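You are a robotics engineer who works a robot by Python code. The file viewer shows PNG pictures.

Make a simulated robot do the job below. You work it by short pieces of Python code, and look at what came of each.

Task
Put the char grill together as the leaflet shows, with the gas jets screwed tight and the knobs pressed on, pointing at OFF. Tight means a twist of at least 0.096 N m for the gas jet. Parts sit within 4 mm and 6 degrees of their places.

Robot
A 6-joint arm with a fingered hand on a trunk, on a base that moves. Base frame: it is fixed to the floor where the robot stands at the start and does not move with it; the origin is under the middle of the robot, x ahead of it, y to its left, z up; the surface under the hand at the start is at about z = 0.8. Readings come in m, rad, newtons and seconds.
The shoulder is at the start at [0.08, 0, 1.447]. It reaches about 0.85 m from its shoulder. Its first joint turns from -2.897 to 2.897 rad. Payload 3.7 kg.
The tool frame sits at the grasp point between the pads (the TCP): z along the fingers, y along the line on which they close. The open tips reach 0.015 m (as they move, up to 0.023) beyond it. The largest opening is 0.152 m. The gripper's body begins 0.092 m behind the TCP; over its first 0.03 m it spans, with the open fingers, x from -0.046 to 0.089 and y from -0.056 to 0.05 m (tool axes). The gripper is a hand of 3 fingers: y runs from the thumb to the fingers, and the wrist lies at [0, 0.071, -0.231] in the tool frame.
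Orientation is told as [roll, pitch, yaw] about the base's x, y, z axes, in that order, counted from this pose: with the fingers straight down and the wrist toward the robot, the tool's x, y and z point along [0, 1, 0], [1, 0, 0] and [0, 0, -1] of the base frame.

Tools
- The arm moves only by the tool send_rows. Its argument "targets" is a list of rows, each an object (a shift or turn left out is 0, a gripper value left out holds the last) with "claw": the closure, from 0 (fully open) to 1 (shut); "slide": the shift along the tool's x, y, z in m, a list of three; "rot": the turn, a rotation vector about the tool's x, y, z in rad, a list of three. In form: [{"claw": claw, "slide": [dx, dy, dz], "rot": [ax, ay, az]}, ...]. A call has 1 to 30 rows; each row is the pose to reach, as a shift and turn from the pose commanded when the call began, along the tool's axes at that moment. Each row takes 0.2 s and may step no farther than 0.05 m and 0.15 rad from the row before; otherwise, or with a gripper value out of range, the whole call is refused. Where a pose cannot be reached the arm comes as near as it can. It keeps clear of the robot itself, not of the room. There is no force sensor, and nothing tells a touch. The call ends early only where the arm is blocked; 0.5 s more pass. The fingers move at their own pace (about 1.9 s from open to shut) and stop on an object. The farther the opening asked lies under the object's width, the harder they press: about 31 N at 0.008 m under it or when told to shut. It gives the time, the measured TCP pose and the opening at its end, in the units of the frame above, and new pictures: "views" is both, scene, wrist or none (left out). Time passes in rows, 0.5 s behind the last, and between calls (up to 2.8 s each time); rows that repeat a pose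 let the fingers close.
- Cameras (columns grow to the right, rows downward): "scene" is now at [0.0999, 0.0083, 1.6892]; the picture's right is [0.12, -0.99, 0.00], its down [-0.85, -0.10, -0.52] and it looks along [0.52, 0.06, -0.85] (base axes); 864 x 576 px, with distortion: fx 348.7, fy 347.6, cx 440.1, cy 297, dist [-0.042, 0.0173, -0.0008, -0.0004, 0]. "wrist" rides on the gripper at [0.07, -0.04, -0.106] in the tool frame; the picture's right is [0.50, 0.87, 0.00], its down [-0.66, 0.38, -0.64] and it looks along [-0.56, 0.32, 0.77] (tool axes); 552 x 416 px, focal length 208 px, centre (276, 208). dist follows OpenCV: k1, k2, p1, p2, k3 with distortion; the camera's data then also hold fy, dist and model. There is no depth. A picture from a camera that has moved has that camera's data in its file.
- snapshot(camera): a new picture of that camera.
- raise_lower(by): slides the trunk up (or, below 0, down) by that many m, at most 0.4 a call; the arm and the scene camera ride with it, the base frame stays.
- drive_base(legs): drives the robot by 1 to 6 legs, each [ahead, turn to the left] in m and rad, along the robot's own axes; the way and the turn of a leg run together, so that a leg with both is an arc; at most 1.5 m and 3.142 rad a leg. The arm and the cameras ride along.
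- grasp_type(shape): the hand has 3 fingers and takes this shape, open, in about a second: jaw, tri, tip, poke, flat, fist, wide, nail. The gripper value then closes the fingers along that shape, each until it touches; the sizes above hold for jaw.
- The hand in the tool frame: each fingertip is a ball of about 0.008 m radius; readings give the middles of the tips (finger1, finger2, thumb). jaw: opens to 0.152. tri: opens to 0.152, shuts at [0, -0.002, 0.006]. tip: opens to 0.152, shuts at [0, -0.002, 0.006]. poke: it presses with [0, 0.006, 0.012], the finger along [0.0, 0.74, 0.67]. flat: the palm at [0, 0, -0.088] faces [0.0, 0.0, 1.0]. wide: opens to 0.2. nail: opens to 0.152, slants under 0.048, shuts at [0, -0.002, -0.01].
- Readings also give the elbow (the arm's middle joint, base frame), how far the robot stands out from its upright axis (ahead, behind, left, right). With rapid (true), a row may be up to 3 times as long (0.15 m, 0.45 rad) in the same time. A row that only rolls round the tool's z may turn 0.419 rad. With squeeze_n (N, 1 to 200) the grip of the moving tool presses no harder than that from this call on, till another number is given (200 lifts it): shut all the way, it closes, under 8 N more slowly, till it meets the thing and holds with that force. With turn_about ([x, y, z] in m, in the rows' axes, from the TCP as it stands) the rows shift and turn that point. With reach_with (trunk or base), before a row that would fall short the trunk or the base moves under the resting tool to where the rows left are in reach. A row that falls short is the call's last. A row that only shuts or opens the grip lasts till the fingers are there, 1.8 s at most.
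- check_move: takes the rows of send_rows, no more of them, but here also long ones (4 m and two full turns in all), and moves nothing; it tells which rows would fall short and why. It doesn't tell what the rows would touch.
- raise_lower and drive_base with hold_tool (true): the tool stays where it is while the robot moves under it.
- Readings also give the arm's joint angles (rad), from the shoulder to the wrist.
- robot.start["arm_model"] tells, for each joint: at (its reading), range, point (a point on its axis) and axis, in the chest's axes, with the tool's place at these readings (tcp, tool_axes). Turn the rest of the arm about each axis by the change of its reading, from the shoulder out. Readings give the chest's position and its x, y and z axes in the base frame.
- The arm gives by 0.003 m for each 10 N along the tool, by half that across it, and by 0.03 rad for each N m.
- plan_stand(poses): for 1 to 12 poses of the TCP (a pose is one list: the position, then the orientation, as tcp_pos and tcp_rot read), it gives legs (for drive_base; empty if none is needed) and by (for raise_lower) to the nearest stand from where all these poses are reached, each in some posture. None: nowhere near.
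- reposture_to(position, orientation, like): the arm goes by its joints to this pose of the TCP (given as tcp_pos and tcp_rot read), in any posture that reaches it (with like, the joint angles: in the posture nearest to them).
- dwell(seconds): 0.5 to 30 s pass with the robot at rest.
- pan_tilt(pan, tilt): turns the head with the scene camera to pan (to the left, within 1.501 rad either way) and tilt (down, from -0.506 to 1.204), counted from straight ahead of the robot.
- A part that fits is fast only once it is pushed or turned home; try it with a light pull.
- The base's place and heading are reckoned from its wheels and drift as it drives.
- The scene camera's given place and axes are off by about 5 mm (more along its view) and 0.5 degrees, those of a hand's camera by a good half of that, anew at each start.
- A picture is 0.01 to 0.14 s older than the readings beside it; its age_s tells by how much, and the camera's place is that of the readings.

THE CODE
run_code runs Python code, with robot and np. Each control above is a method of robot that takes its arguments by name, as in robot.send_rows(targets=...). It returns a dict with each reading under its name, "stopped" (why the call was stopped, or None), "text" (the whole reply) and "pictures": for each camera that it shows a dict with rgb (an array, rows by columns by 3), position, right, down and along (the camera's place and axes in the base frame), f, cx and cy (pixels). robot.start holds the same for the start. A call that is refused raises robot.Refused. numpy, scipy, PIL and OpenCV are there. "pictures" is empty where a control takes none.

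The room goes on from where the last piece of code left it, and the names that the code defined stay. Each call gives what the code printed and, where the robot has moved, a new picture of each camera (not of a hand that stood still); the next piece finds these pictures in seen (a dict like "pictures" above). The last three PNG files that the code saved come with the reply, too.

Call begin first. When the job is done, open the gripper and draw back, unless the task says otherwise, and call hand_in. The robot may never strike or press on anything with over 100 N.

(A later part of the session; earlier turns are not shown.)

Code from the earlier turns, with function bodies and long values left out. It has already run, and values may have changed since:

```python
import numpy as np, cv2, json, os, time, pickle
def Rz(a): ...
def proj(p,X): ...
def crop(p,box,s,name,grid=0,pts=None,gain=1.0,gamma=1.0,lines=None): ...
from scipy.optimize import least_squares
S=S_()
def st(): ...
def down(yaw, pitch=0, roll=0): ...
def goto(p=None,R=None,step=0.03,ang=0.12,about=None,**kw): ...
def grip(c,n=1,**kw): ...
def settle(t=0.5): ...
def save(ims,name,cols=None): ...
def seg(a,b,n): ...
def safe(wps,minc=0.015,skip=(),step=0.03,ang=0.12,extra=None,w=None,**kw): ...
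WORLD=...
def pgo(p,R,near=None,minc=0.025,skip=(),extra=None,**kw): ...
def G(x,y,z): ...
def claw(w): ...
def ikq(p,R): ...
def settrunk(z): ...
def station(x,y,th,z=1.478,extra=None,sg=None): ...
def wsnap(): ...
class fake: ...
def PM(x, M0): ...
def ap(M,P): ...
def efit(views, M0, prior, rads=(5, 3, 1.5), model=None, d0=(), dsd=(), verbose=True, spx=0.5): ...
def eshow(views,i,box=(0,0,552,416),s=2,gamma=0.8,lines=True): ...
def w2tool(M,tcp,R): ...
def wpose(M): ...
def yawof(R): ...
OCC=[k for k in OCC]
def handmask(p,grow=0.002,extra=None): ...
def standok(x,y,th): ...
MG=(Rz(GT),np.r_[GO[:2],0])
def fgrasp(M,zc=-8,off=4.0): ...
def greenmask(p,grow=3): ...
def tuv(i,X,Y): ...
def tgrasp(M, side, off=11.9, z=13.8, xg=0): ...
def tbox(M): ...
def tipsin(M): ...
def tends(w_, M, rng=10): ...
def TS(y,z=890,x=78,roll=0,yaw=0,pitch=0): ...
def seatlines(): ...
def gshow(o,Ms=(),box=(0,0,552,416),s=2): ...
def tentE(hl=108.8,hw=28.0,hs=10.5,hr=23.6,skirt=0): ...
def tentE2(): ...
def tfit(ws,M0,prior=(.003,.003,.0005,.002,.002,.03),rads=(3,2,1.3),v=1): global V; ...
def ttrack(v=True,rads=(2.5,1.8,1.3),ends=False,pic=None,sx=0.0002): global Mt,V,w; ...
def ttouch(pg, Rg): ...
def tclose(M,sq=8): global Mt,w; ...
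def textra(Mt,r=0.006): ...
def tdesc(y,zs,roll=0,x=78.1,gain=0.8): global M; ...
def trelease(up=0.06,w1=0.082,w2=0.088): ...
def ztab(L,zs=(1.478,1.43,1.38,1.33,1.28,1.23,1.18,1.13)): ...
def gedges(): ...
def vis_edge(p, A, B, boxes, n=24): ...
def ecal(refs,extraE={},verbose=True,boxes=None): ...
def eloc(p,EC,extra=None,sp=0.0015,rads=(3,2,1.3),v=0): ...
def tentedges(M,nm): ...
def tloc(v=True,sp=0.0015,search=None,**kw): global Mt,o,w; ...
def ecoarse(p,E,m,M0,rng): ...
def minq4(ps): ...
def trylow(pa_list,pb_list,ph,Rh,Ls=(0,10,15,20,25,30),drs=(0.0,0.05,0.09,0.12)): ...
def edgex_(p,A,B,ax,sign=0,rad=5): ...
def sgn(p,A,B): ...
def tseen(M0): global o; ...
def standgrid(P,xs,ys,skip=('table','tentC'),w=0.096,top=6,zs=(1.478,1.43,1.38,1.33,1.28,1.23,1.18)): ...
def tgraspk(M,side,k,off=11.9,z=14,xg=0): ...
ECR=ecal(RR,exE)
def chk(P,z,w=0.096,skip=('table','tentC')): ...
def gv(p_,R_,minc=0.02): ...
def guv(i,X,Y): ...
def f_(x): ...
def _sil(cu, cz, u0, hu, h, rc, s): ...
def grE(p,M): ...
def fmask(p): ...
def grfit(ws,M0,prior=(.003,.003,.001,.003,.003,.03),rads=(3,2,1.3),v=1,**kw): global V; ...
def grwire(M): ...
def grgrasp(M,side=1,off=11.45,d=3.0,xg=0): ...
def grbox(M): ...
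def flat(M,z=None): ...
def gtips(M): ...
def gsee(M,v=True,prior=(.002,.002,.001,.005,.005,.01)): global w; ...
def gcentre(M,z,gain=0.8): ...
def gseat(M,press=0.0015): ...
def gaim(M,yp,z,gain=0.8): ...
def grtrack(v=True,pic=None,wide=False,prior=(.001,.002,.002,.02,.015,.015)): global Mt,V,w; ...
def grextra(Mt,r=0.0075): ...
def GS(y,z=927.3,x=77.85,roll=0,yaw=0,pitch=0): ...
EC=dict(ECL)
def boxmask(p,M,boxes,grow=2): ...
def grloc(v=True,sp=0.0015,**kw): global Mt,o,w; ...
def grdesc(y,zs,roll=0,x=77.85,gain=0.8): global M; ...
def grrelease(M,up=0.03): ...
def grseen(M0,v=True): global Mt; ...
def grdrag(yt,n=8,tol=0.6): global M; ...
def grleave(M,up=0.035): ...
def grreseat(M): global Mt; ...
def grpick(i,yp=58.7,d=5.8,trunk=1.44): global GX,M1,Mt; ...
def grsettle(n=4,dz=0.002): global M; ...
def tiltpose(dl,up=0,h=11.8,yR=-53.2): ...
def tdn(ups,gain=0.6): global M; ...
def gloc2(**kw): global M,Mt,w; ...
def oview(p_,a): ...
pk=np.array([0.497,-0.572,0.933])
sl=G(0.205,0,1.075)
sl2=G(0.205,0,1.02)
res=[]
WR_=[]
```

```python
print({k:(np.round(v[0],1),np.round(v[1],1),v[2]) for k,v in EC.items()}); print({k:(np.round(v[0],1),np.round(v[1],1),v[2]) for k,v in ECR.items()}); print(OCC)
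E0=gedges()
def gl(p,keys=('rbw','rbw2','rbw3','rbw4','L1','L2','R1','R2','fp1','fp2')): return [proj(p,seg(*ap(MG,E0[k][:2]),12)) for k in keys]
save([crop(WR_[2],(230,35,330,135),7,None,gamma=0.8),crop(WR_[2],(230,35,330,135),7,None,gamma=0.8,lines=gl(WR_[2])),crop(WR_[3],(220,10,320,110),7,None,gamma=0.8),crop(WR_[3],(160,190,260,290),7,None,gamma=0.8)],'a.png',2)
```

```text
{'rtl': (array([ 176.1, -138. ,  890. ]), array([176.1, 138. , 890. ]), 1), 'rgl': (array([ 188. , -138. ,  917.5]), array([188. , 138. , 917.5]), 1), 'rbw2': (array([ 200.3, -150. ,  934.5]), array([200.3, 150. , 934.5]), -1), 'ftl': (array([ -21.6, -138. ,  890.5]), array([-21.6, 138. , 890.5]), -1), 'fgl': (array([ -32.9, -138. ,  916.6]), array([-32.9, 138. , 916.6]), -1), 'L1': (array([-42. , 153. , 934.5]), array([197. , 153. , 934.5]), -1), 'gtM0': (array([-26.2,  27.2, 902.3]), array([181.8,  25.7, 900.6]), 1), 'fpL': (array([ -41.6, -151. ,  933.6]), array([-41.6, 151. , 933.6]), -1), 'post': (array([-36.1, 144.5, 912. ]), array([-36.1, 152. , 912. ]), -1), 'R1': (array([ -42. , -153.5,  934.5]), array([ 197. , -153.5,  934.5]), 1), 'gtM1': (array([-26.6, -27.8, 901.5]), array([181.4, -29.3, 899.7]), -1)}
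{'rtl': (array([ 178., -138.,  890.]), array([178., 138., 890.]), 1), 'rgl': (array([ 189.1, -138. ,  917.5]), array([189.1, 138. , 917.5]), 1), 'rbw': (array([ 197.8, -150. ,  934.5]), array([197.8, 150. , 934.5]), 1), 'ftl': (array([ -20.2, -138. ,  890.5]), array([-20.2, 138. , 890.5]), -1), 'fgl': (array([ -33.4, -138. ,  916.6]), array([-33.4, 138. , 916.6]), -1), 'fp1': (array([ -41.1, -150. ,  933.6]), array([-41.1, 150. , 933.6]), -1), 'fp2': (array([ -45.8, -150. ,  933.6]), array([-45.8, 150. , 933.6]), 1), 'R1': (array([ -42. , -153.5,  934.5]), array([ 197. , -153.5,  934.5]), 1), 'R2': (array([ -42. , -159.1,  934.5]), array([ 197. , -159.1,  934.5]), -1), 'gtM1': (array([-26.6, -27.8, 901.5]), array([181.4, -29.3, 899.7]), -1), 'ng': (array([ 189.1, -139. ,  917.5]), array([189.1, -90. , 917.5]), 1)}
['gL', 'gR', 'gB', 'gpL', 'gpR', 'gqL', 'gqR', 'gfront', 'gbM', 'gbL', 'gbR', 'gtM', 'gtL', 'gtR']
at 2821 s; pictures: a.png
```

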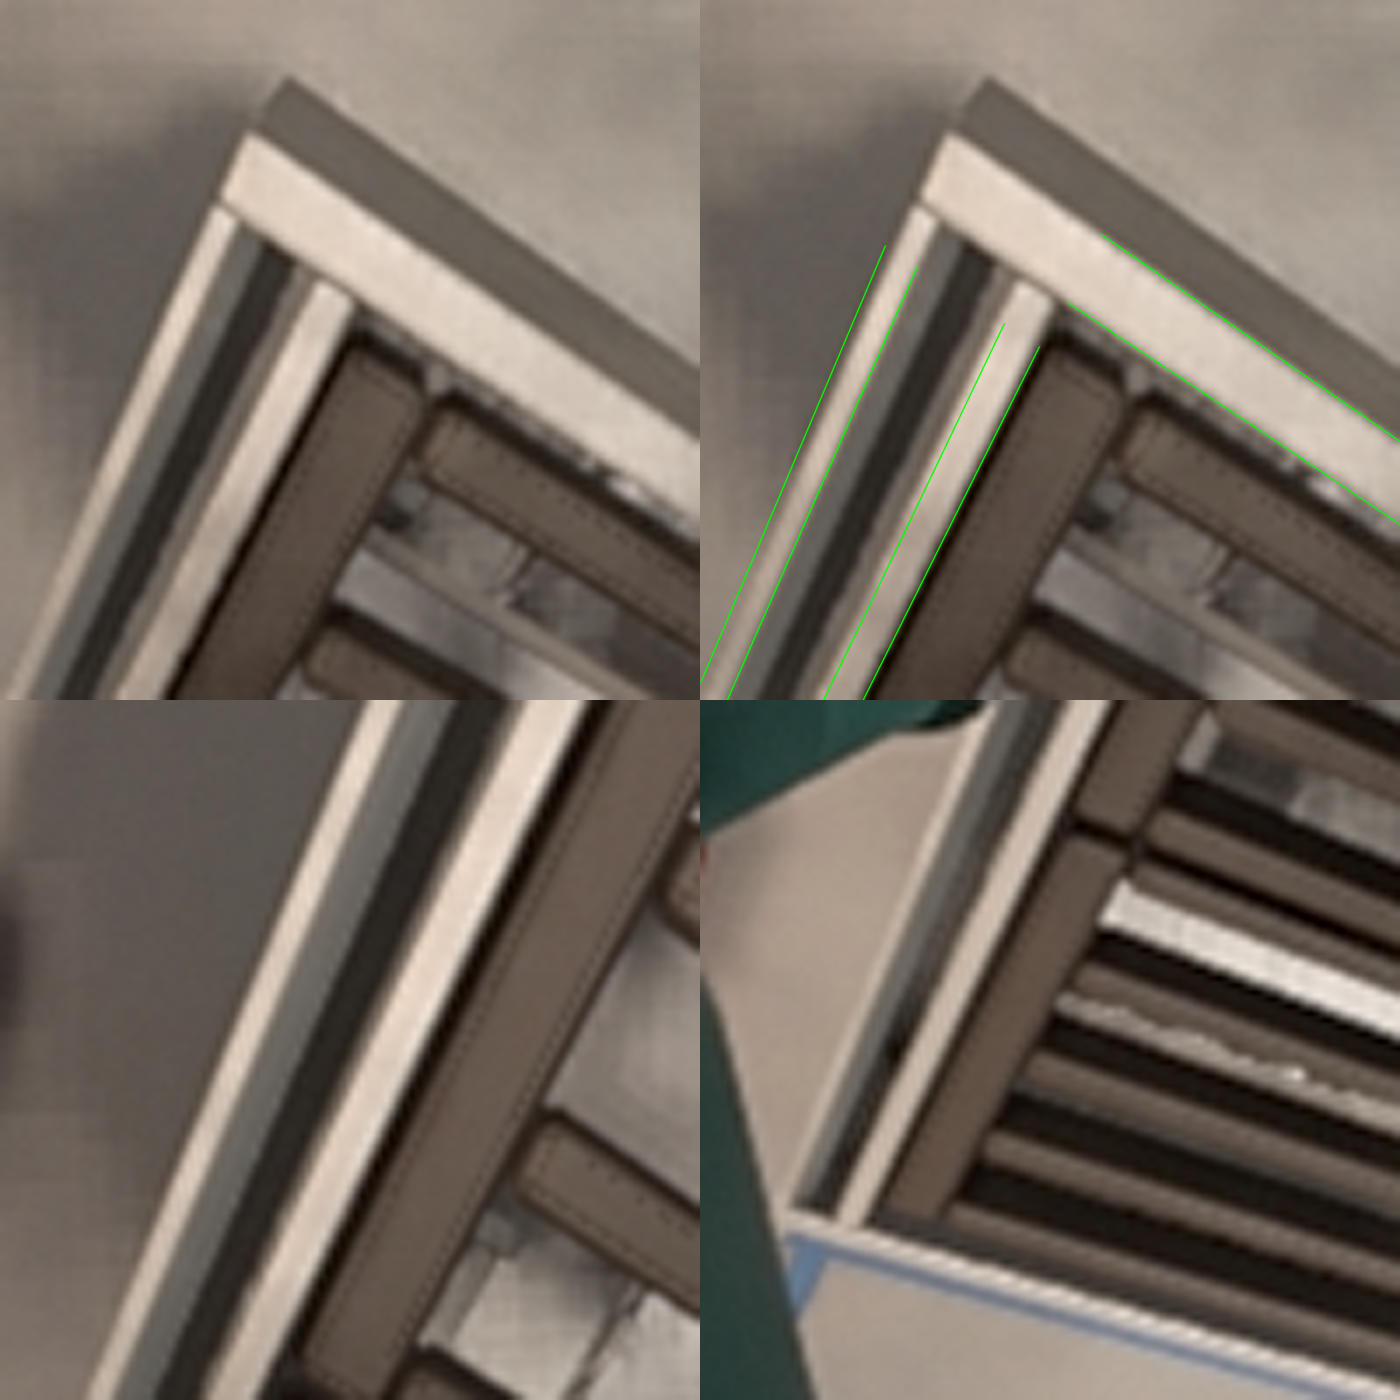

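```python
OCC0=list(OCC)
def ecal2(refs):
    E=ecal(refs); print()
    return {k:v for k,v in E.items() if k in ('rbw','rbw2','rbw3','rbw4','L1','L2','R1','R2','fp1','fp2')}
ECS=ecal2(WR_[2:])
LR=[eloc(w,ECS,v=1) for w in WR_]
for o in LR: print(np.round(o['dx'][:3]*1000,1),np.round(np.degrees(o['dx'][3:]),2),o['F'])
ECS=ecal2(LR)
print({k:(np.round(v[0],1),v[2]) for k,v in ECS.items()})
save([crop(LR[0],(200,0,400,270),3.5,None,gamma=0.8,lines=gl(LR[0])),crop(LR[0],(200,0,400,270),3.5,None,gamma=0.8)],'a.png',2)
```

```text
rtl sg -1 d -0.4 rms 0.31 n 15  | rbw sg 1 d 0.2 rms 0.44 n 180 X | rbw2 sg -1 d 0.9 rms 0.38 n 163  | rbw3 sg 1 d 0.1 rms 0.60 n 125 X | rbw4 sg -1 d -0.9 rms 0.42 n 74 X | fgl sg 1 d -1.2 rms 0.23 n 48  | fp1 sg -1 d 2.3 rms 0.50 n 81 X | fp2 sg 1 d 0.8 rms 0.40 n 77  | L1 sg -1 d -3.0 rms 0.16 n 62  | L2 sg 1 d -2.4 rms 0.42 n 59 X | R1 sg 1 d 0.4 rms 0.27 n 63  | R2 sg -1 d 0.2 rms 0.11 n 44  | 
efit d [ 0.7 -0.7  0.5] [ 0.07 -0.01 -0.05] dims [] sd [0.3 0.4 0.3] [0.09 0.08 0.07] []
efit d [0.2 0.2 0.4] [ 0.03  0.03 -0.13] dims [] sd [0.2 0.4 0.3] [0.08 0.07 0.08] []
efit d [-0.3  0.4 -0.3] [-0.05  0.02 -0.09] dims [] sd [0.1 0.1 0.4] [0.07 0.07 0.04] []
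efit d [-0.7 -0.9 -0.1] [ 0.06  0.01 -0.24] dims [] sd [0.1 0.2 0.2] [0.07 0.07 0.07] []
[-0.2 -1.1 -0.5] [-0.07  0.01  0.05] ['5 edges']
[-0.1 -1.2 -0.4] [-0.03 -0.03  0.13] ['4 edges']
[0.1 0.2 0.3] [ 0.05 -0.02  0.09] ['5 edges']
[0.5 0.3 0.1] [-0.06 -0.01  0.24] ['5 edges']
rtl sg -1 d -0.4 rms 0.95 n 36 X | rgl sg -1 d 1.4 rms 0.40 n 33 X | rbw sg 1 d 0.5 rms 0.14 n 378  | rbw2 sg -1 d 0.9 rms 0.19 n 359  | rbw3 sg 1 d 0.3 rms 0.18 n 323  | rbw4 sg -1 d -0.6 rms 0.24 n 308  | ftl sg 1 d -0.6 rms 0.24 n 15  | fgl sg 1 d -1.1 rms 0.28 n 99  | fp1 sg -1 d 2.3 rms 0.15 n 167  | fp2 sg 1 d 0.8 rms 0.09 n 162  | L1 sg -1 d -2.9 rms 0.13 n 128  | L2 sg 1 d -2.6 rms 0.20 n 118  | R1 sg 1 d 0.1 rms 0.27 n 144  | R2 sg -1 d 0.4 rms 0.63 n 119 X | 
{'rbw': (array([ 198. , -150. ,  934.5]), 1), 'rbw2': (array([ 201.9, -150. ,  934.5]), -1), 'rbw3': (array([ 209.8, -150. ,  934.5]), 1), 'rbw4': (array([ 211.9, -150. ,  934.5]), -1), 'fp1': (array([ -39.5, -150. ,  933.6]), -1), 'fp2': (array([ -44.6, -150. ,  933.6]), 1), 'L1': (array([-42. , 150.8, 934.5]), -1), 'L2': (array([-42. , 157.1, 934.5]), 1), 'R1': (array([ -42. , -154. ,  934.5]), 1)}
at 2821 s; pictures: a.png
```

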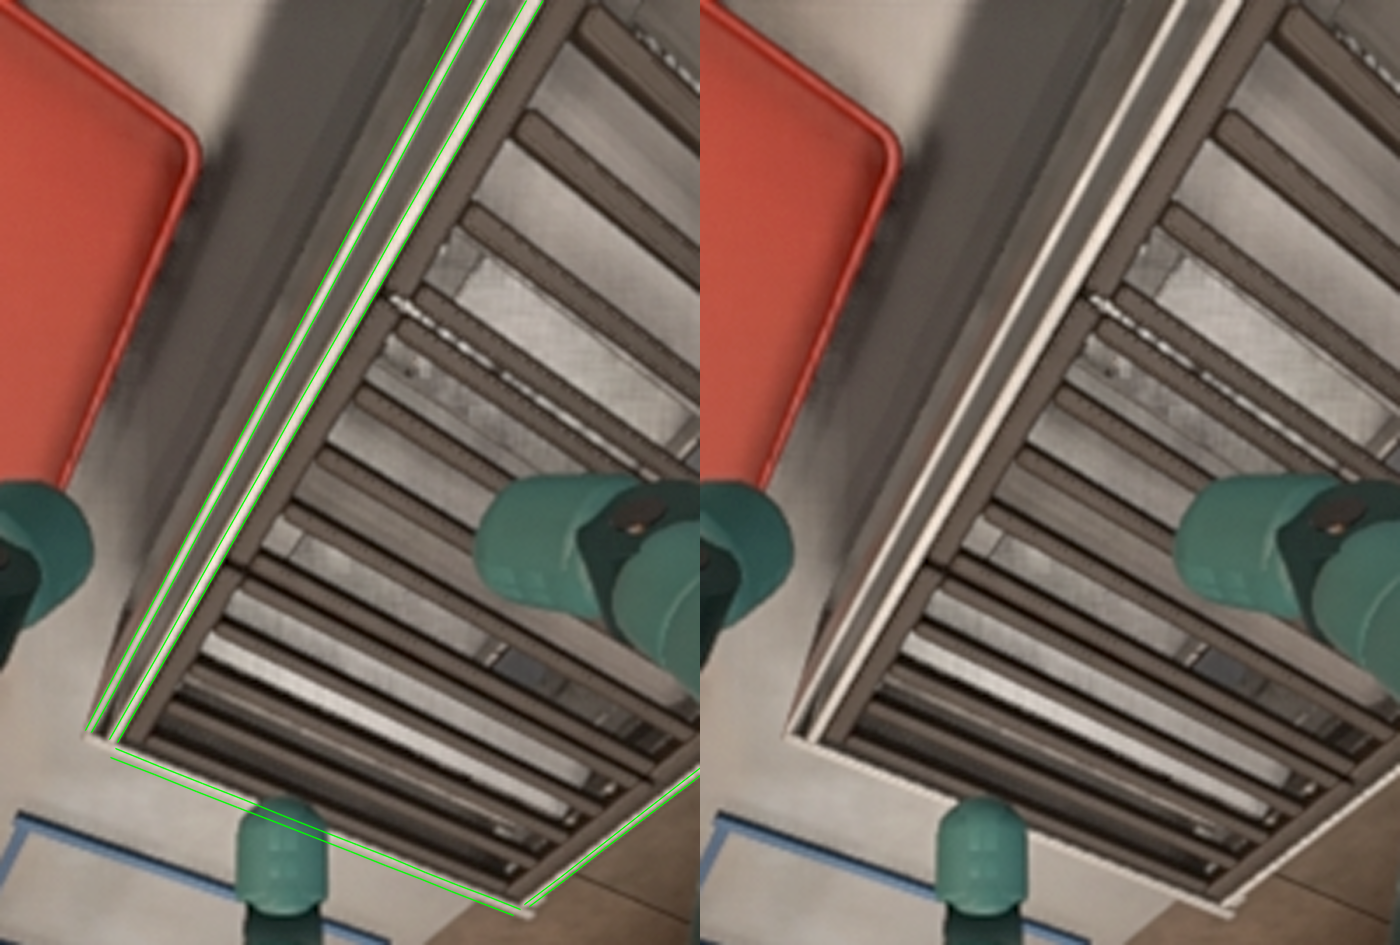

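```python
safe([(G(0.12,-0.05,1.03),None)])
settrunk(1.478)
Rp=Rz(np.radians(-9))
SV=[]
safe([(pk+[0.04,0.15,0.10],down(171)),(pk+Rp@[0.0,0.03,0.055],down(171))]); settle(); st(); SV.append(wsnap())
for d,yw in (([0.035,0.03,0.05],171),([0.035,-0.10,0.05],171),([-0.0,-0.11,0.04],178)):
    p=pk+Rp@d; print(ikq(p,down(yw))[1])
    safe([(p,down(yw))]); settle(); SV.append(wsnap())
st()
save([w['rgb'] for w in SV],'a.png',2)
```

```text
t 2828.0 p [ 0.5032 -0.5434  0.9894] rpy [0.     0.     2.9915] w 0.0765 q [-0.36  -0.141  0.     2.187 -0.288 -1.407 -2.737] chest [ 0.1287 -0.5972  1.4758] base [ 0.1287 -0.5972 -0.0587]
0.23218445982065594
-0.046028686793899265
Traceback (most recent call last):
  File "code350", line 8, in <module>
    safe([(p,down(yw))]); settle(); SV.append(wsnap())
    ~~~~^^^^^^^^^^^^^^^^
RuntimeError: not safe (0.0315, 'splash', -0.23)
at 2829 s; pictures: scene, wrist
```

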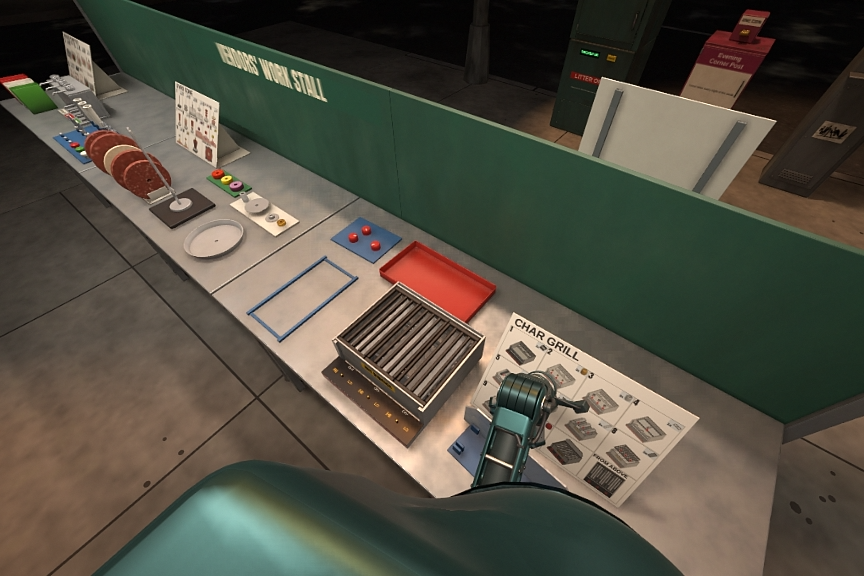

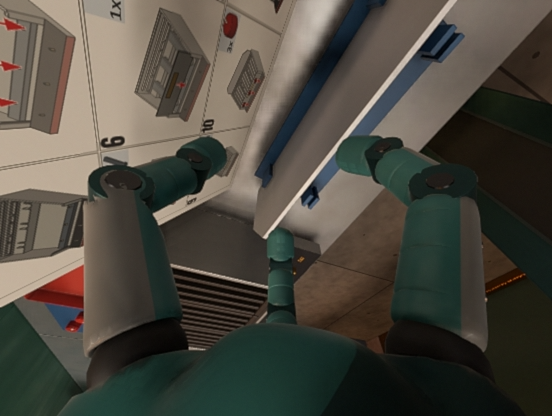

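```python
for d,yw in (([0.04,-0.11,0.05],145),([-0.01,-0.10,0.05],115),([-0.02,0.03,0.05],115)):
    p=pk+Rp@d; print(ikq(p,down(yw))[1])
    safe([(p,down(yw))]); settle(); SV.append(wsnap())
st()
save([w['rgb'] for w in SV],'a.png',2)
```

```text
0.26199767038584776
0.2034825696198623
0.07189575672007398
t 2835.2 p [ 0.4801 -0.5401  0.9865] rpy [-0.001  -0.      2.0105] w 0.0765 q [-0.541 -0.04   0.     2.07  -0.763 -1.944 -1.848] chest [ 0.1301 -0.598   1.475 ] base [ 0.1301 -0.598  -0.0587]
at 2835 s; pictures: scene, wrist, a.png
```

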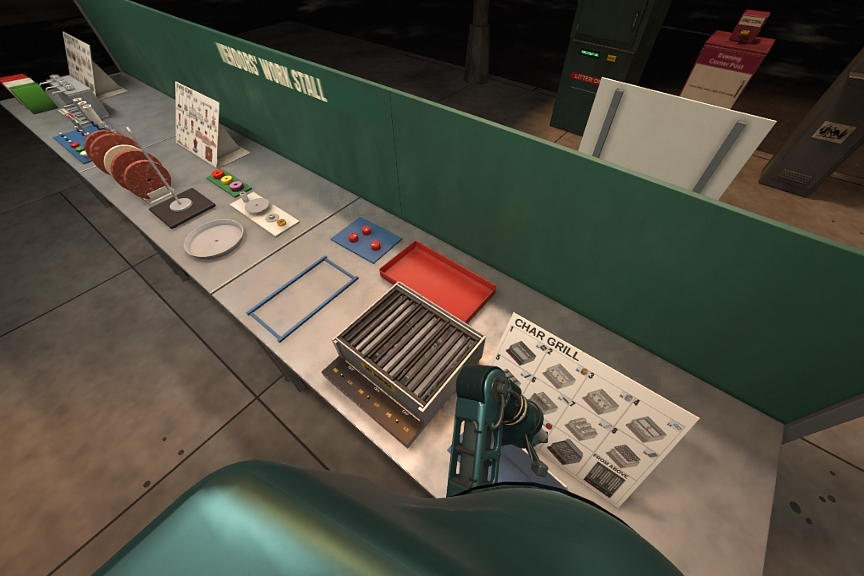

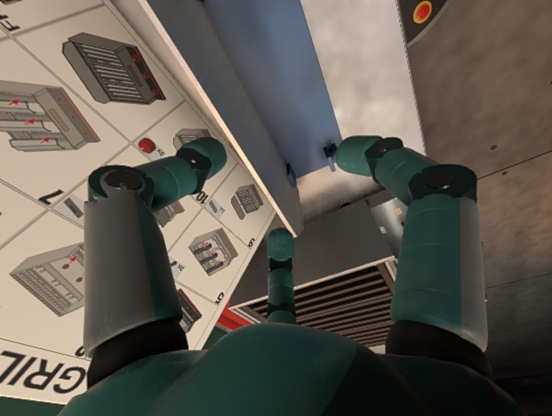

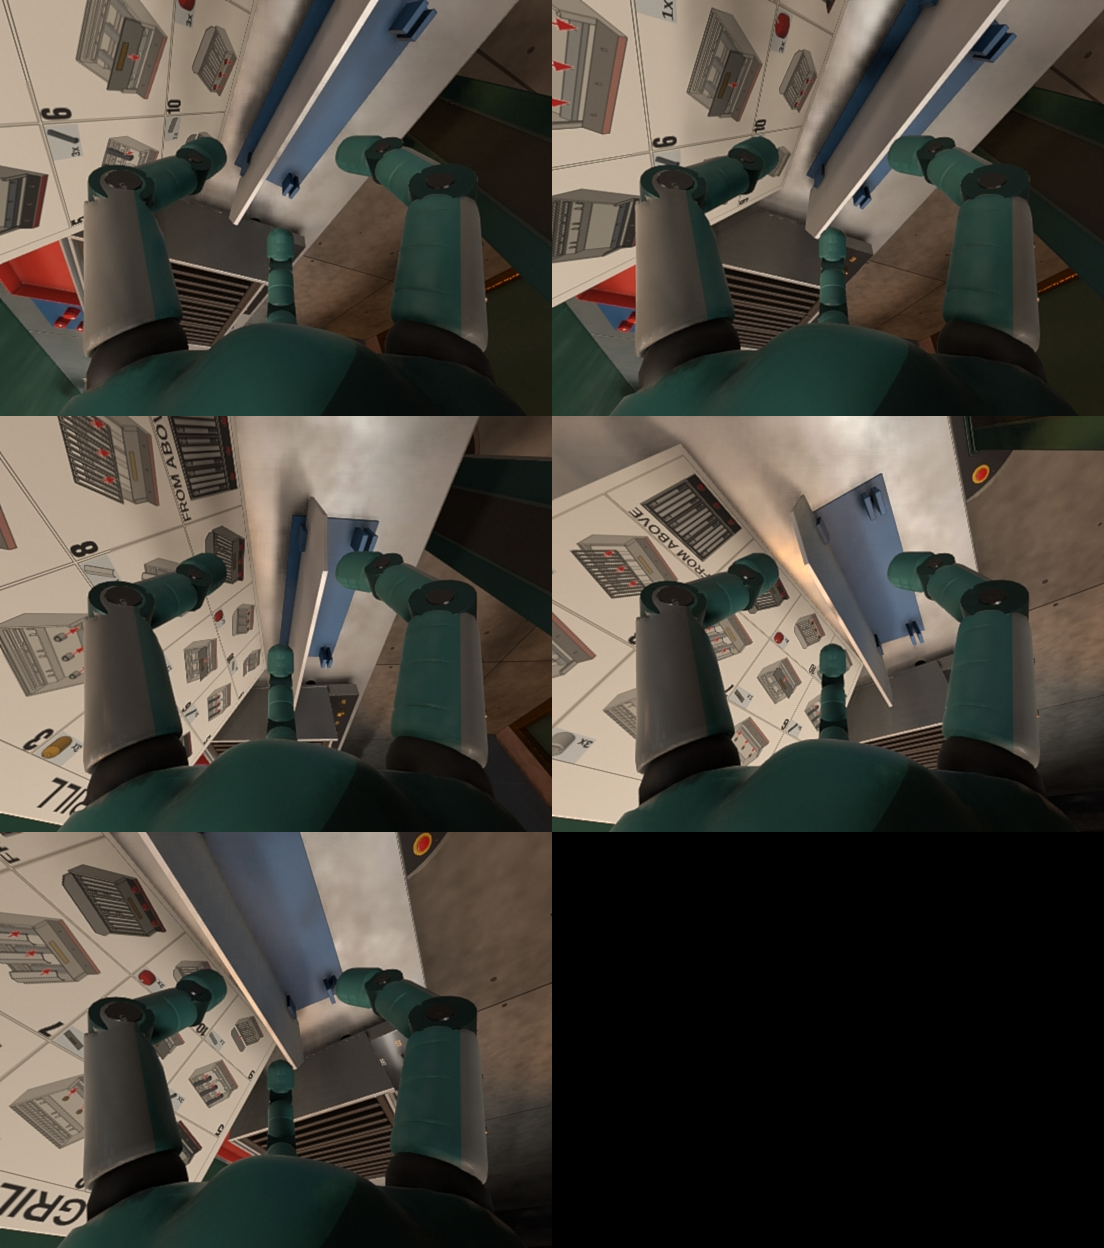

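```python
BX=[(0,(210,150,290,230)),(1,(235,165,315,245)),(4,(255,165,335,245)),(2,(280,75,365,160)),(3,(215,70,300,155)),(3,(295,215,375,295))]
save([crop(SV[i],b,6.5,None,grid=10,gamma=0.8)[:540,:540] for i,b in BX],'a.png',3)
```

```text
at 2835 s; pictures: a.png
```

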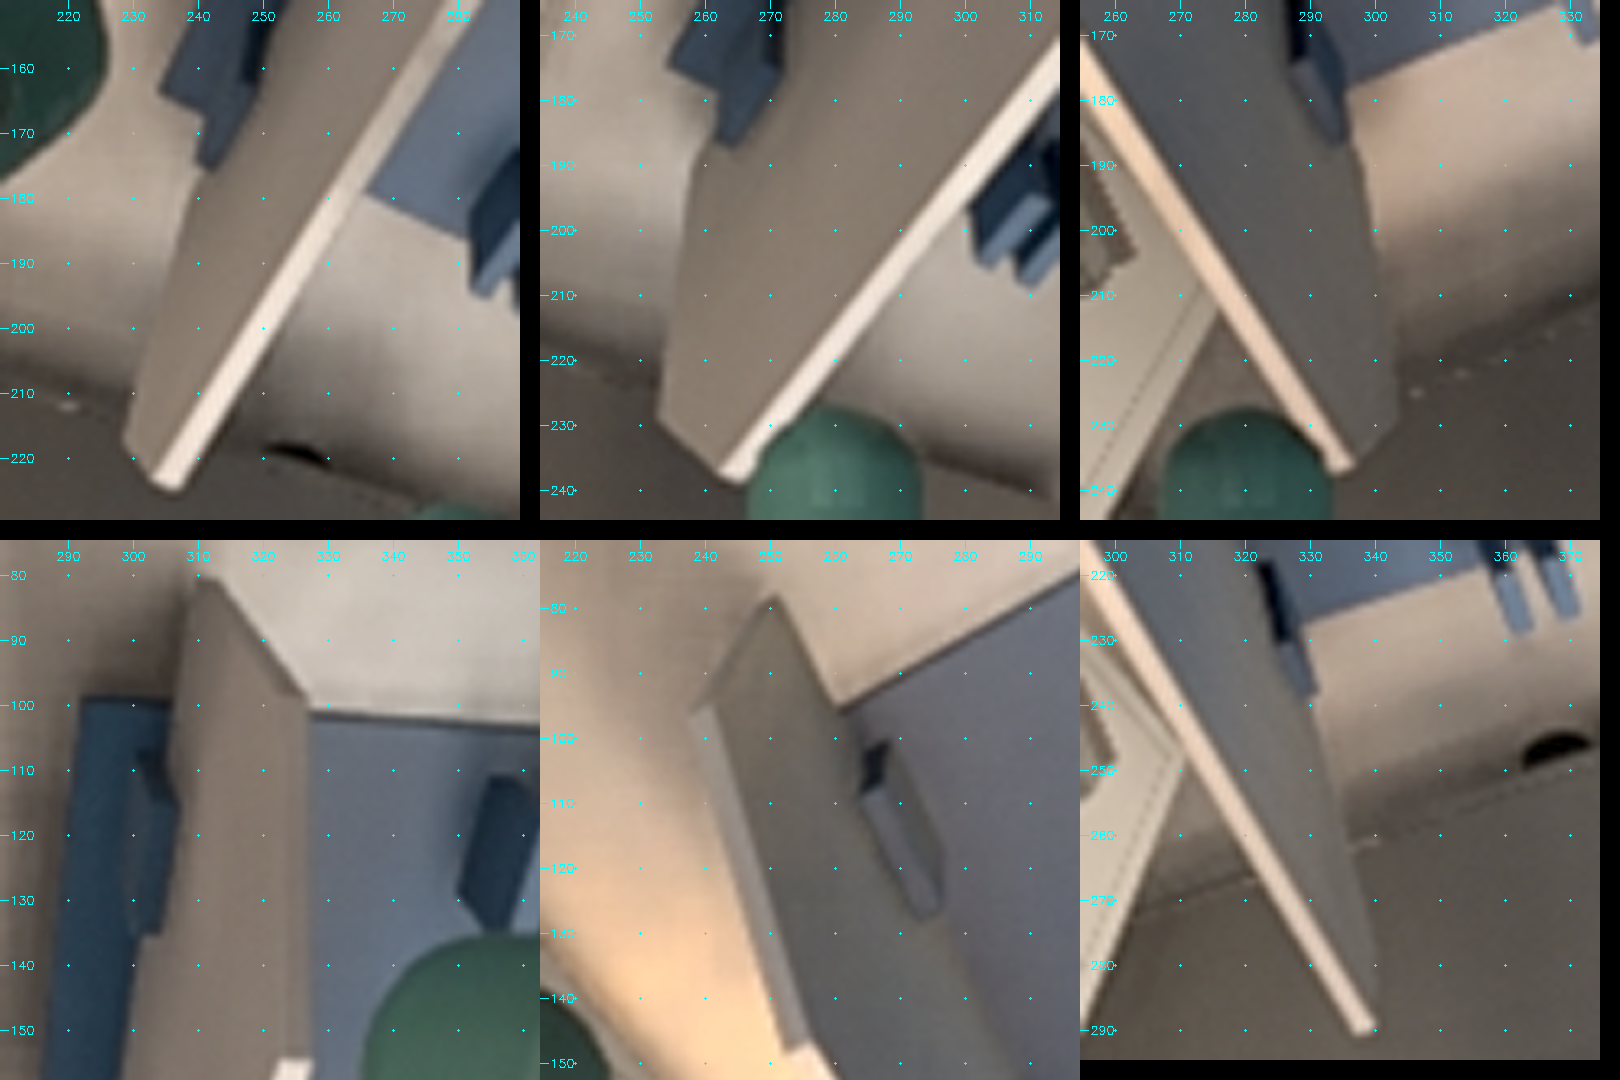

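```python
def SP(nm,t,L,c,h,H):
    sx={'f':1,'n':-1}[nm[0]]; sy={'l':1,'r':-1}[nm[1]]
    return {'t':(sx*t/2,sy*(L-c),0),'c':(sx*t/2,sy*L,-h),'b':(sx*t/2,sy*L,-H)}[nm[2]]
OB=[(0,'flt',232.3,223.2),(0,'nlt',236.8,225.2),(0,'flc',228.4,217.3),(0,'flb',239,178.5),(1,'flt',261.8,237.5),(1,'flc',252.3,229.2),(1,'flb',258.2,190),
(4,'nlt',297,235.8),(4,'flt',293.3,237.8),(4,'nlc',303.7,229),(4,'nlb',298,189),(2,'frt',322.5,154.3),(2,'nrt',327.5,154.6),(2,'frc',323,98.2),(2,'nrc',327.2,98.5),(2,'frb',309.3,80.5),(2,'nrb',312.5,80.8),
(3,'frt',252,148.5),(3,'nrt',255.8,146.5),(3,'frc',237.6,96.2),(3,'nrc',241.2,94.5),(3,'nrb',251,77.7),(3,'flt',336.8,291),(3,'nlt',340.3,289.5)]
M0=(Rp,pk.copy())
def f(x):
    M=PM(x[:6],M0); return np.concatenate([proj(SV[i],ap(M,SP(n,*x[6:])))[0]-[u,v] for i,n,u,v in OB])
s=least_squares(f,np.r_[np.zeros(6),3.5,150,35,35,125],x_scale=np.r_[[.001]*3,[.01]*3,[1]*5],loss='soft_l1')
print(np.round(s.x,4)); print(np.round(f(s.x).reshape(-1,2),1).tolist())
Ms=PM(s.x[:6],M0); print(wpose(Ms))
def sE(side,t,L,c,h,H):
    # side +1: the camera is behind the plate (far side)
    a,b=side*t/2,-side*t/2
    return [((a,-(L-c),0),(a,L-c,0)),((b,-(L-c),0),(b,L-c,0)),((a,L-c,0),(a,L,-h)),((a,L,-h),(a,L,-H)),((a,-L,-H),(a,L,-H)),((b,-(L-c),0),(b,-L,-h)),((b,-L,-h),(b,-L,-H))]
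V=[]
for i,w in enumerate(SV):
    side=np.sign((w['position']-Ms[1])@Ms[0][:,0]); V.append((w,(lambda sd:(lambda *d:sE(sd,*d)))(side),greenmask(w)|handmask(w).astype(bool)))
Ms2=efit(V,Ms,(0.002,0.002,0.002,0.02,0.02,0.02),rads=(2,1.5),d0=s.x[6:],dsd=(1,2,3,3,3),verbose=2); print(wpose(Ms2))
save([eshow(V,i,(180,0,420,300),2.2) for i in range(5)],'a.png',3)
```

```text
[  0.0045  -0.0005   0.0031   0.0009  -0.0015   0.0004   3.9951 151.8423  31.4012  39.4752 130.8312]
[[0.4, 0.4], [-0.6, -0.3], [-0.0, -0.0], [-0.6, 0.9], [0.7, 0.4], [0.8, 0.1], [-0.5, -0.3], [-0.4, 0.4], [-0.1, -0.5], [-0.2, -0.5], [0.3, 0.3], [0.1, -0.0], [0.0, -0.0], [-0.6, 0.3], [-0.2, 0.3], [-0.0, -0.9], [0.1, -1.0], [-0.1, -0.1], [0.6, -0.2], [-0.3, 0.7], [0.1, 0.1], [0.7, -0.5], [0.2, -0.4], [-0.6, 0.5]]
(array([ 501.5, -572.5,  936.1]), array([ 0.06, -0.08, -8.98]))
efit d [ 0.3  0.5 -0.4] [-0.09 -0.01  0.07] dims [  4.  152.4  32.   39.5 130. ] sd [0.1 0.4 0.2] [0.15 0.07 0.03] [0.1 0.3 0.6 0.8 0.9]
   [(0, 0, 111, 0.2), (0, 1, 111, -0.0), (0, 2, 2, -0.1), (0, 3, 11, -0.3), (0, 4, 81, -0.1), (1, 0, 88, -0.5), (1, 1, 84, -0.4), (1, 2, 4, -0.0), (1, 3, 13, 0.0), (1, 4, 78, -0.2), (2, 0, 32, 0.3), (2, 1, 38, 0.4), (2, 4, 43, 0.2), (2, 5, 18, 0.0), (2, 6, 7, -0.1), (3, 0, 55, 0.3), (3, 1, 54, 0.0), (3, 2, 4, -0.5), (3, 3, 13, -0.4), (3, 4, 54, -0.1), (3, 5, 17, -0.1), (3, 6, 7, -0.0), (4, 0, 100, -0.3), (4, 1, 98, -0.4), (4, 2, 3, -0.1), (4, 3, 11, 0.1), (4, 4, 48, -0.3)]
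(array([ 501.7, -572.1,  935.7]), array([-0.02, -0.1 , -8.91]))
at 2835 s; pictures: a.png
```

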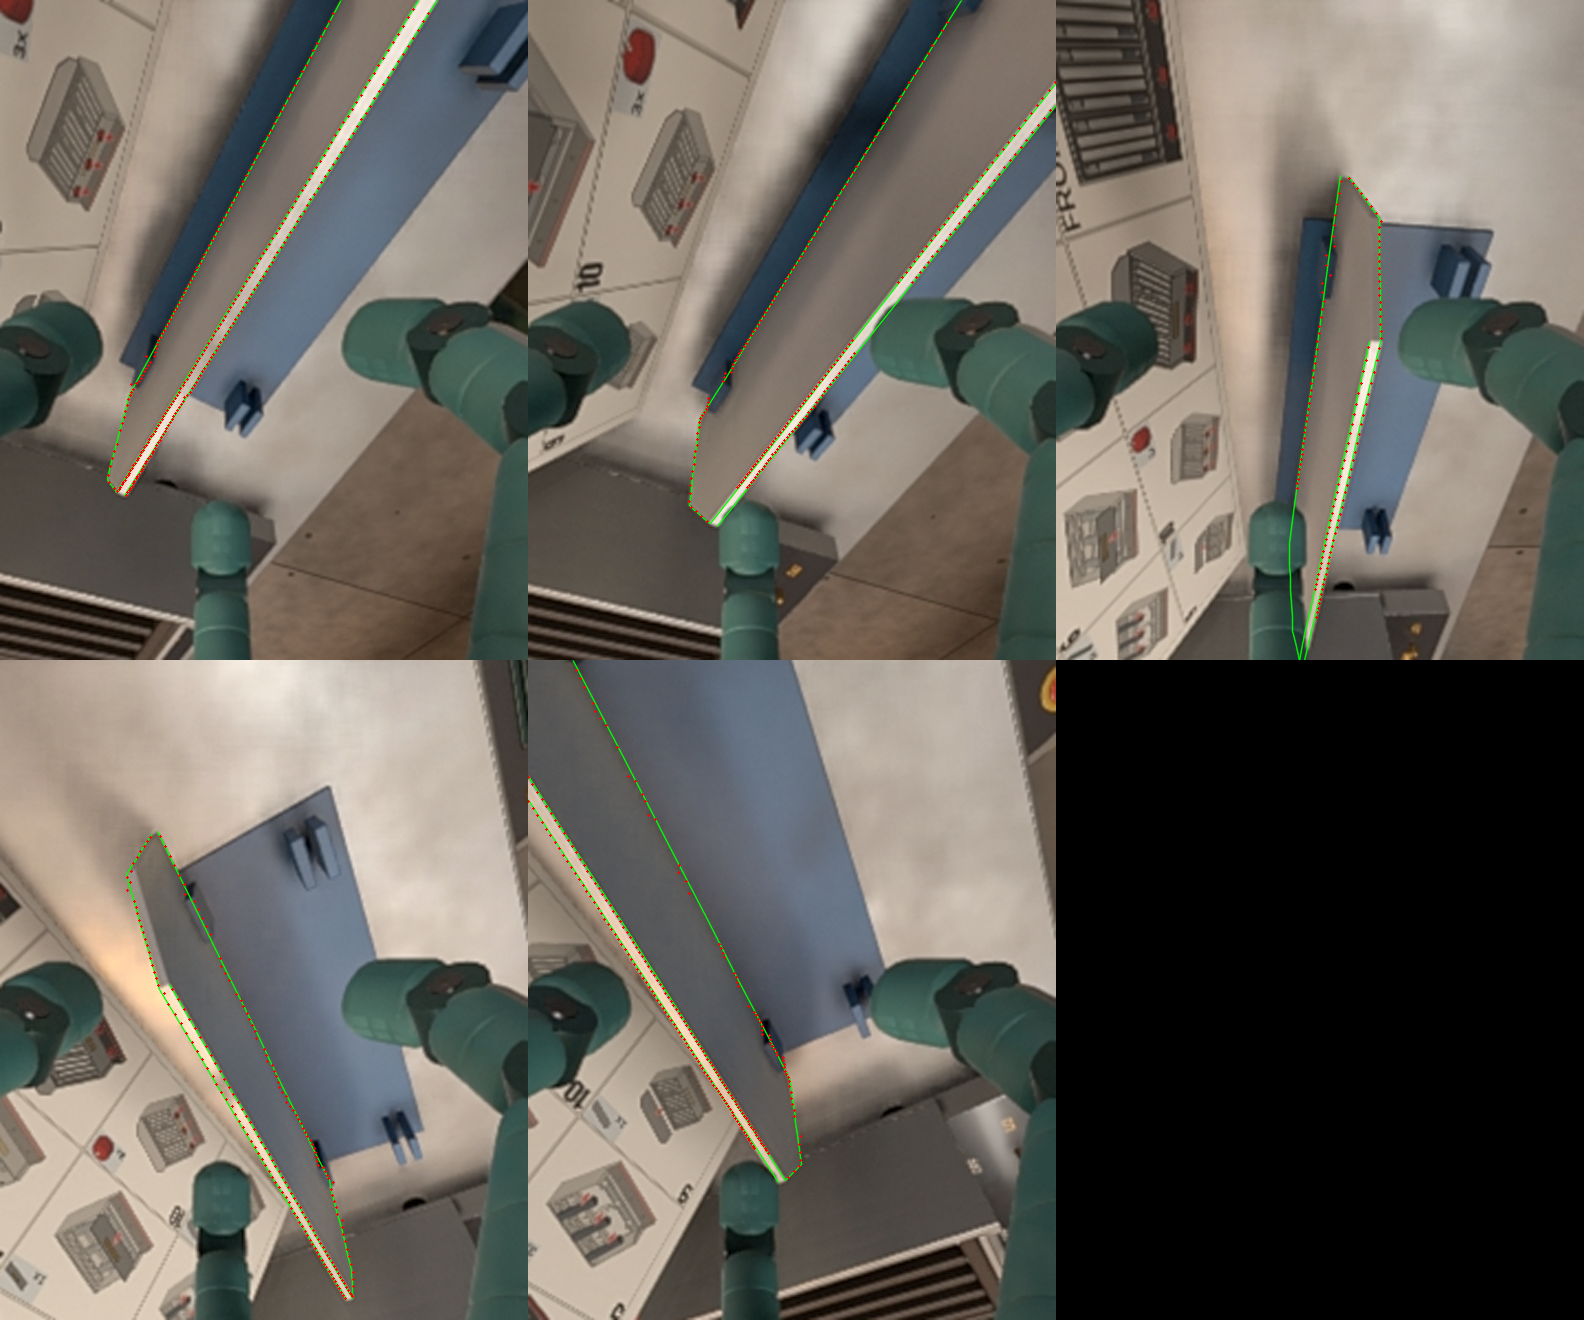

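```python
SD=tuple(efit.dims); print(SD)
p,R=fgrasp(Ms2,-20,4.0); print(np.round(Ms2[0].T@(p-Ms2[1])*1000,1), np.degrees(yawof(R)), ikq(p,R))
WORLD['splash']=(ap(Ms2,(0,0,-65))[0],np.array([0.002,0.1525,0.065]),Ms2[0])
safe([(p+[0,0,0.055],R)]); grip(claw(0.036),3); settle(); st()
def sfit(ws,M,prior=(0.002,0.002,0.0015,0.004,0.004,0.008),rads=(3,2,1.3),v=1):
    sfit.V=[]
    for w in ws:
        side=np.sign((w['position']-M[1])@M[0][:,0]); sfit.V.append((w,sE(side,*SD),greenmask(w)|handmask(w).astype(bool)))
    return efit(sfit.V,M,prior,rads=rads,verbose=v)
w=wsnap(); Ms3=sfit([w],Ms2,v=2); print(wpose(Ms3))
print(np.round((S.tips-Ms3[1])@Ms3[0]*1000,1))
save([eshow(sfit.V,0,(120,0,440,300),3)],'a.png')
```

```text
(np.float64(4.000168779076494), np.float64(152.40813924266766), np.float64(32.04991337714253), np.float64(39.46670387364824), np.float64(130.0193677750743))
[ -4.  -0. -14.] 171.09223603948047 (array([-0.2509, -0.2228,  0.    ,  1.9948, -0.246 , -1.116 , -2.7607]), np.float64(0.13716006847844311))
t 2839.4 p [ 0.4973 -0.5744  0.9788] rpy [-0.002   0.003   2.9925] w 0.0356 q [-0.237 -0.192  0.     2.189 -0.215 -1.328 -2.833] chest [ 0.13   -0.5984  1.475 ] base [ 0.13   -0.5984 -0.0587]
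efit d [-1.  -0.1 -0. ] [-0.   -0.04  0.1 ] dims [] sd [0.2 1.5 1.1] [0.21 0.12 0.09] []
   [(0, 0, 99, 0.1), (0, 1, 104, -0.1), (0, 2, 3, 0.0), (0, 3, 8, 0.0), (0, 4, 49, -0.0)]
(array([ 500.7, -572.2,  935.7]), array([-0.02, -0.14, -8.8 ]))
[[-563.3  505.3 -928. ]
 [-609.6  498.1 -928.1]
 [-580.9  464.  -928.2]]
at 2839 s; pictures: scene, wrist, a.png
```

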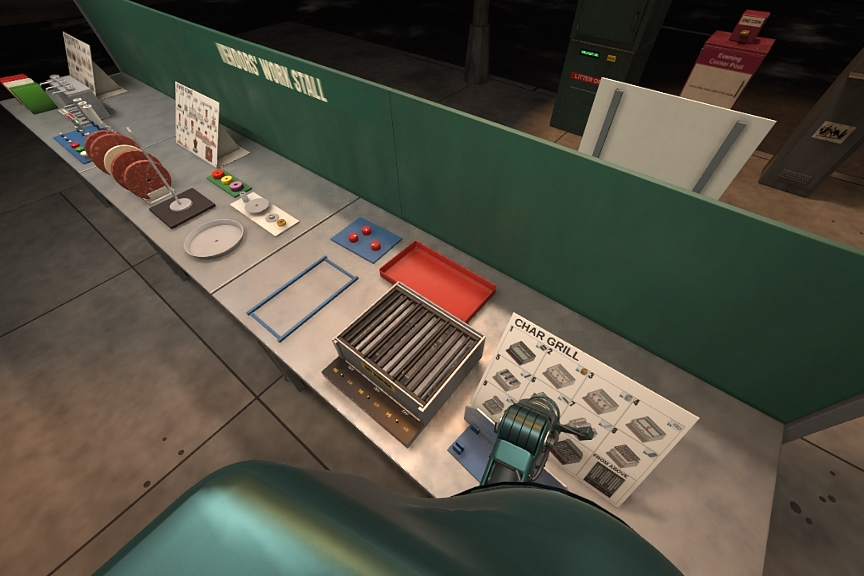

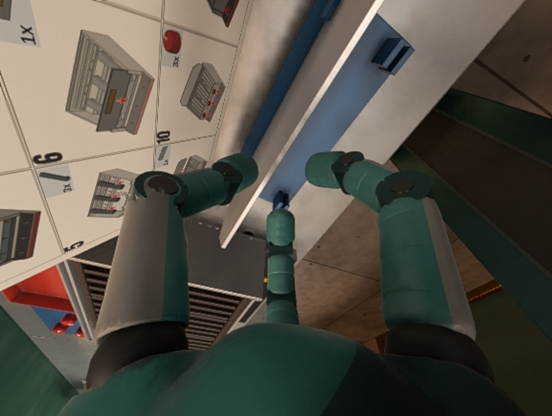

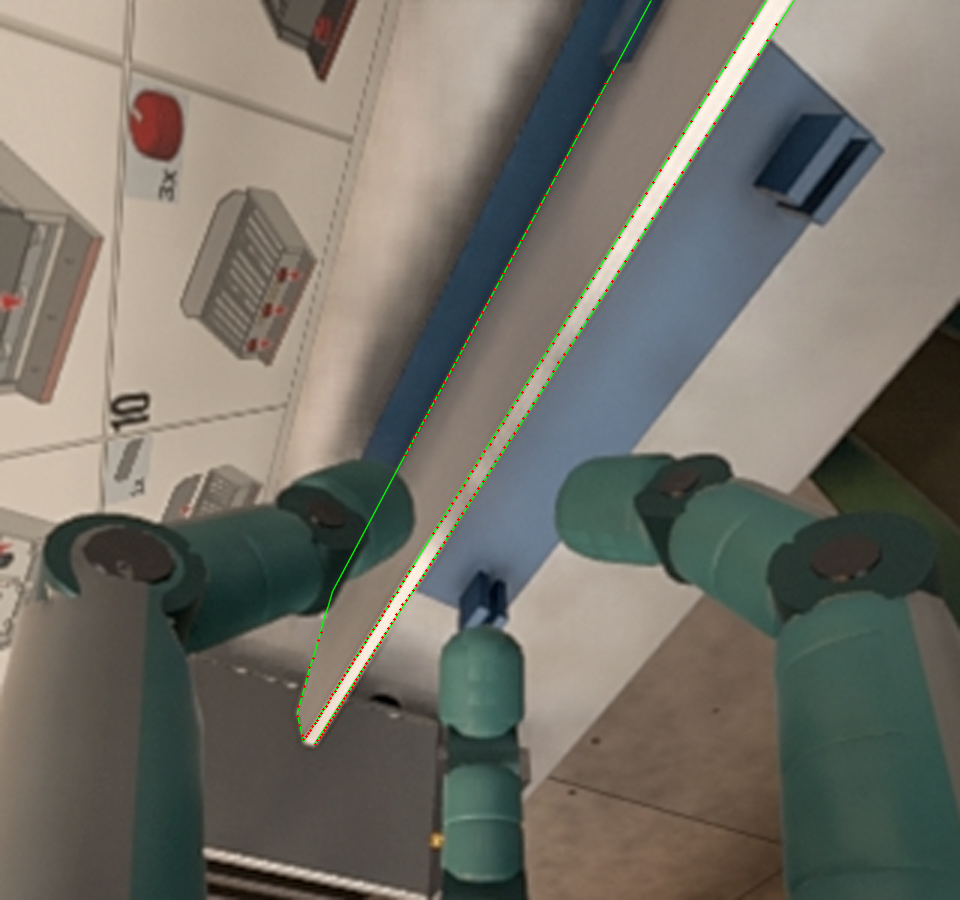

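```python
def stips(M): return np.round((S.p+S.tips@S.R.T-M[1])@M[0]*1000,1)
p,R=fgrasp(Ms3,-20,4.0)
goto(p+[0,0,0.025],R,step=0.02); settle(); w=wsnap(); M=sfit([w],Ms3); print(stips(M))
goto(p,R,step=0.01); settle(); w=wsnap(); Ms4=sfit([w],Ms3,v=2); print(wpose(Ms4)); print(stips(Ms4)); st()
save([eshow(sfit.V,0,(120,0,440,330),3)],'a.png')
```

```text
efit d [ 0.4 -0.8 -0.8] [-0.04  0.04  0.05] dims [] sd [0.2 1.6 1. ] [0.2  0.11 0.09] []
[[-16.6 -25.1   5.2]
 [-16.8  21.8   5.4]
 [ 21.4  -1.1   5.4]]
efit d [0.1 0.9 0.5] [0.09 0.13 0.02] dims [] sd [0.2 1.6 0.8] [0.19 0.12 0.09] []
   [(0, 0, 133, -0.0), (0, 1, 118, 0.0), (0, 2, 7, 0.1), (0, 3, 17, -0.1), (0, 4, 54, 0.0)]
(array([ 500.8, -571.3,  936.2]), array([ 0.05,  0.  , -8.79]))
[[-16.7 -26.  -18.1]
 [-16.9  20.9 -17.8]
 [ 21.3  -2.  -18. ]]
t 2842.1 p [ 0.4964 -0.573   0.9242] rpy [-0.003  -0.002   2.9925] w 0.0356 q [-0.241 -0.225  0.     2.004 -0.234 -1.119 -2.78 ] chest [ 0.13   -0.5984  1.475 ] base [ 0.13   -0.5984 -0.0587]
at 2842 s; pictures: scene, wrist, a.png
```

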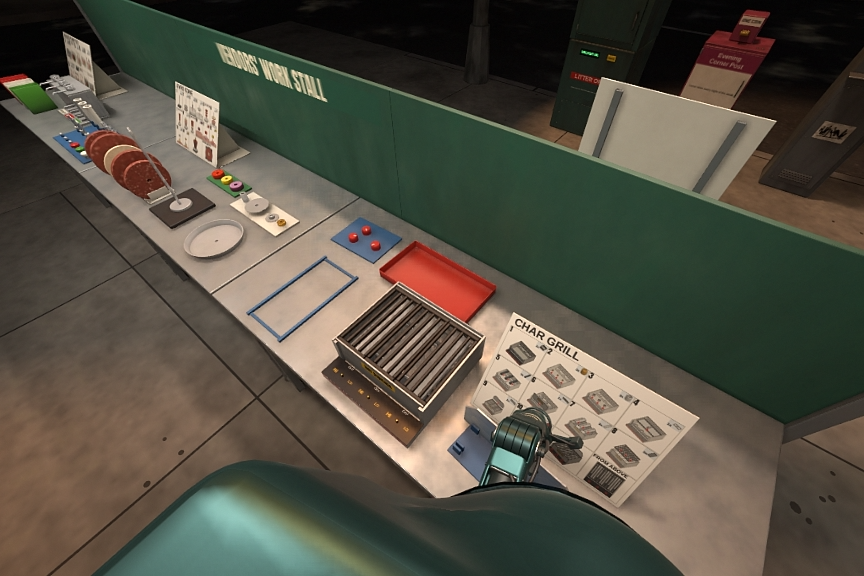

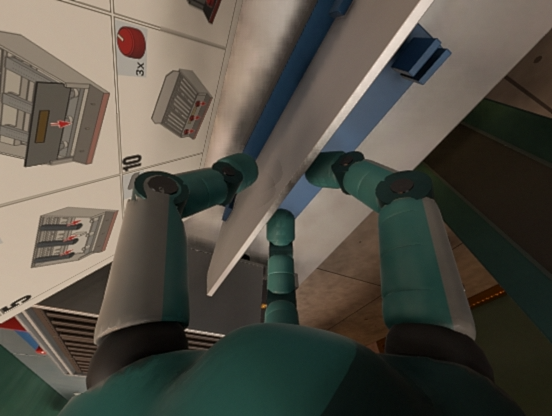

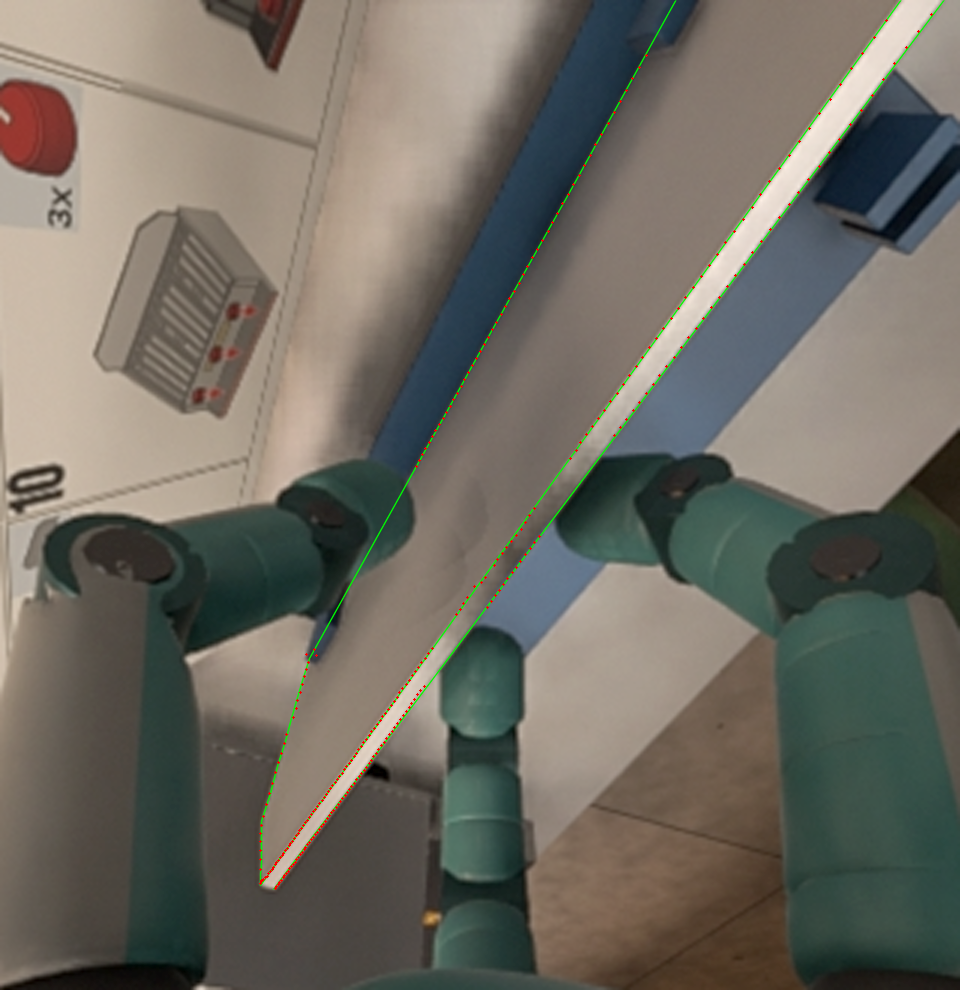

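```python
goto(S.pc+Ms4[0]@[0.0006,0.001,-0.001]); settle()
wa=wsnap(); print(stips(Ms2))
grip(1.0,3,squeeze_n=6); settle(); print(S.w,stips(Ms2))
grip(1.0,4,squeeze_n=28); settle(); print(S.w,stips(Ms2)); st()
wb=wsnap(); Ms5=sfit([wb],(Ms4[0],Ms2[1]),prior=(0.002,0.0005,0.001,0.002,0.01,0.01),v=2); print(wpose(Ms5),stips(Ms5))
Mt=w2tool(Ms5,wb['tcp'],wb['R']); Mt0=Mt; wS0=wb; print(np.round(Mt[1]*1000,1))
save([eshow(sfit.V,0,(120,0,440,330),3)],'a.png')
```

```text
[[-16.2 -24.3 -20.4]
 [-16.5  22.6 -20.1]
 [ 21.7  -0.3 -20.3]]
0.0062 [[ -7.6  -7.5 -20. ]
 [ -7.5   5.  -19.1]
 [  8.6  -0.9 -20.9]]
0.0058 [[ -6.6  -5.9 -19.9]
 [ -6.4   3.6 -18.7]
 [  7.9  -1.7 -20. ]]
t 2847.9 p [ 0.4982 -0.5724  0.9211] rpy [-0.001  -0.003   2.9925] w 0.0058 q [-0.243 -0.222  0.     1.993 -0.236 -1.114 -2.777] chest [ 0.1304 -0.5984  1.475 ] base [ 0.1304 -0.5984 -0.0587]
efit d [ 1.2 -0.  -0.5] [-0.01  0.45  0.12] dims [] sd [0.4 0.5 0.9] [0.11 0.14 0.07] []
   [(0, 0, 114, -0.1), (0, 1, 112, 0.1), (0, 3, 4, -0.1), (0, 4, 56, -0.0)]
(array([ 502.9, -572.1,  935.3]), array([-0.02,  0.45, -8.67])) [[ -7.6  -6.  -19.5]
 [ -7.4   3.5 -18.3]
 [  7.   -1.8 -19.4]]
[ -0.8  -4.3 -14.6]
at 2848 s; pictures: scene, wrist, a.png
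```

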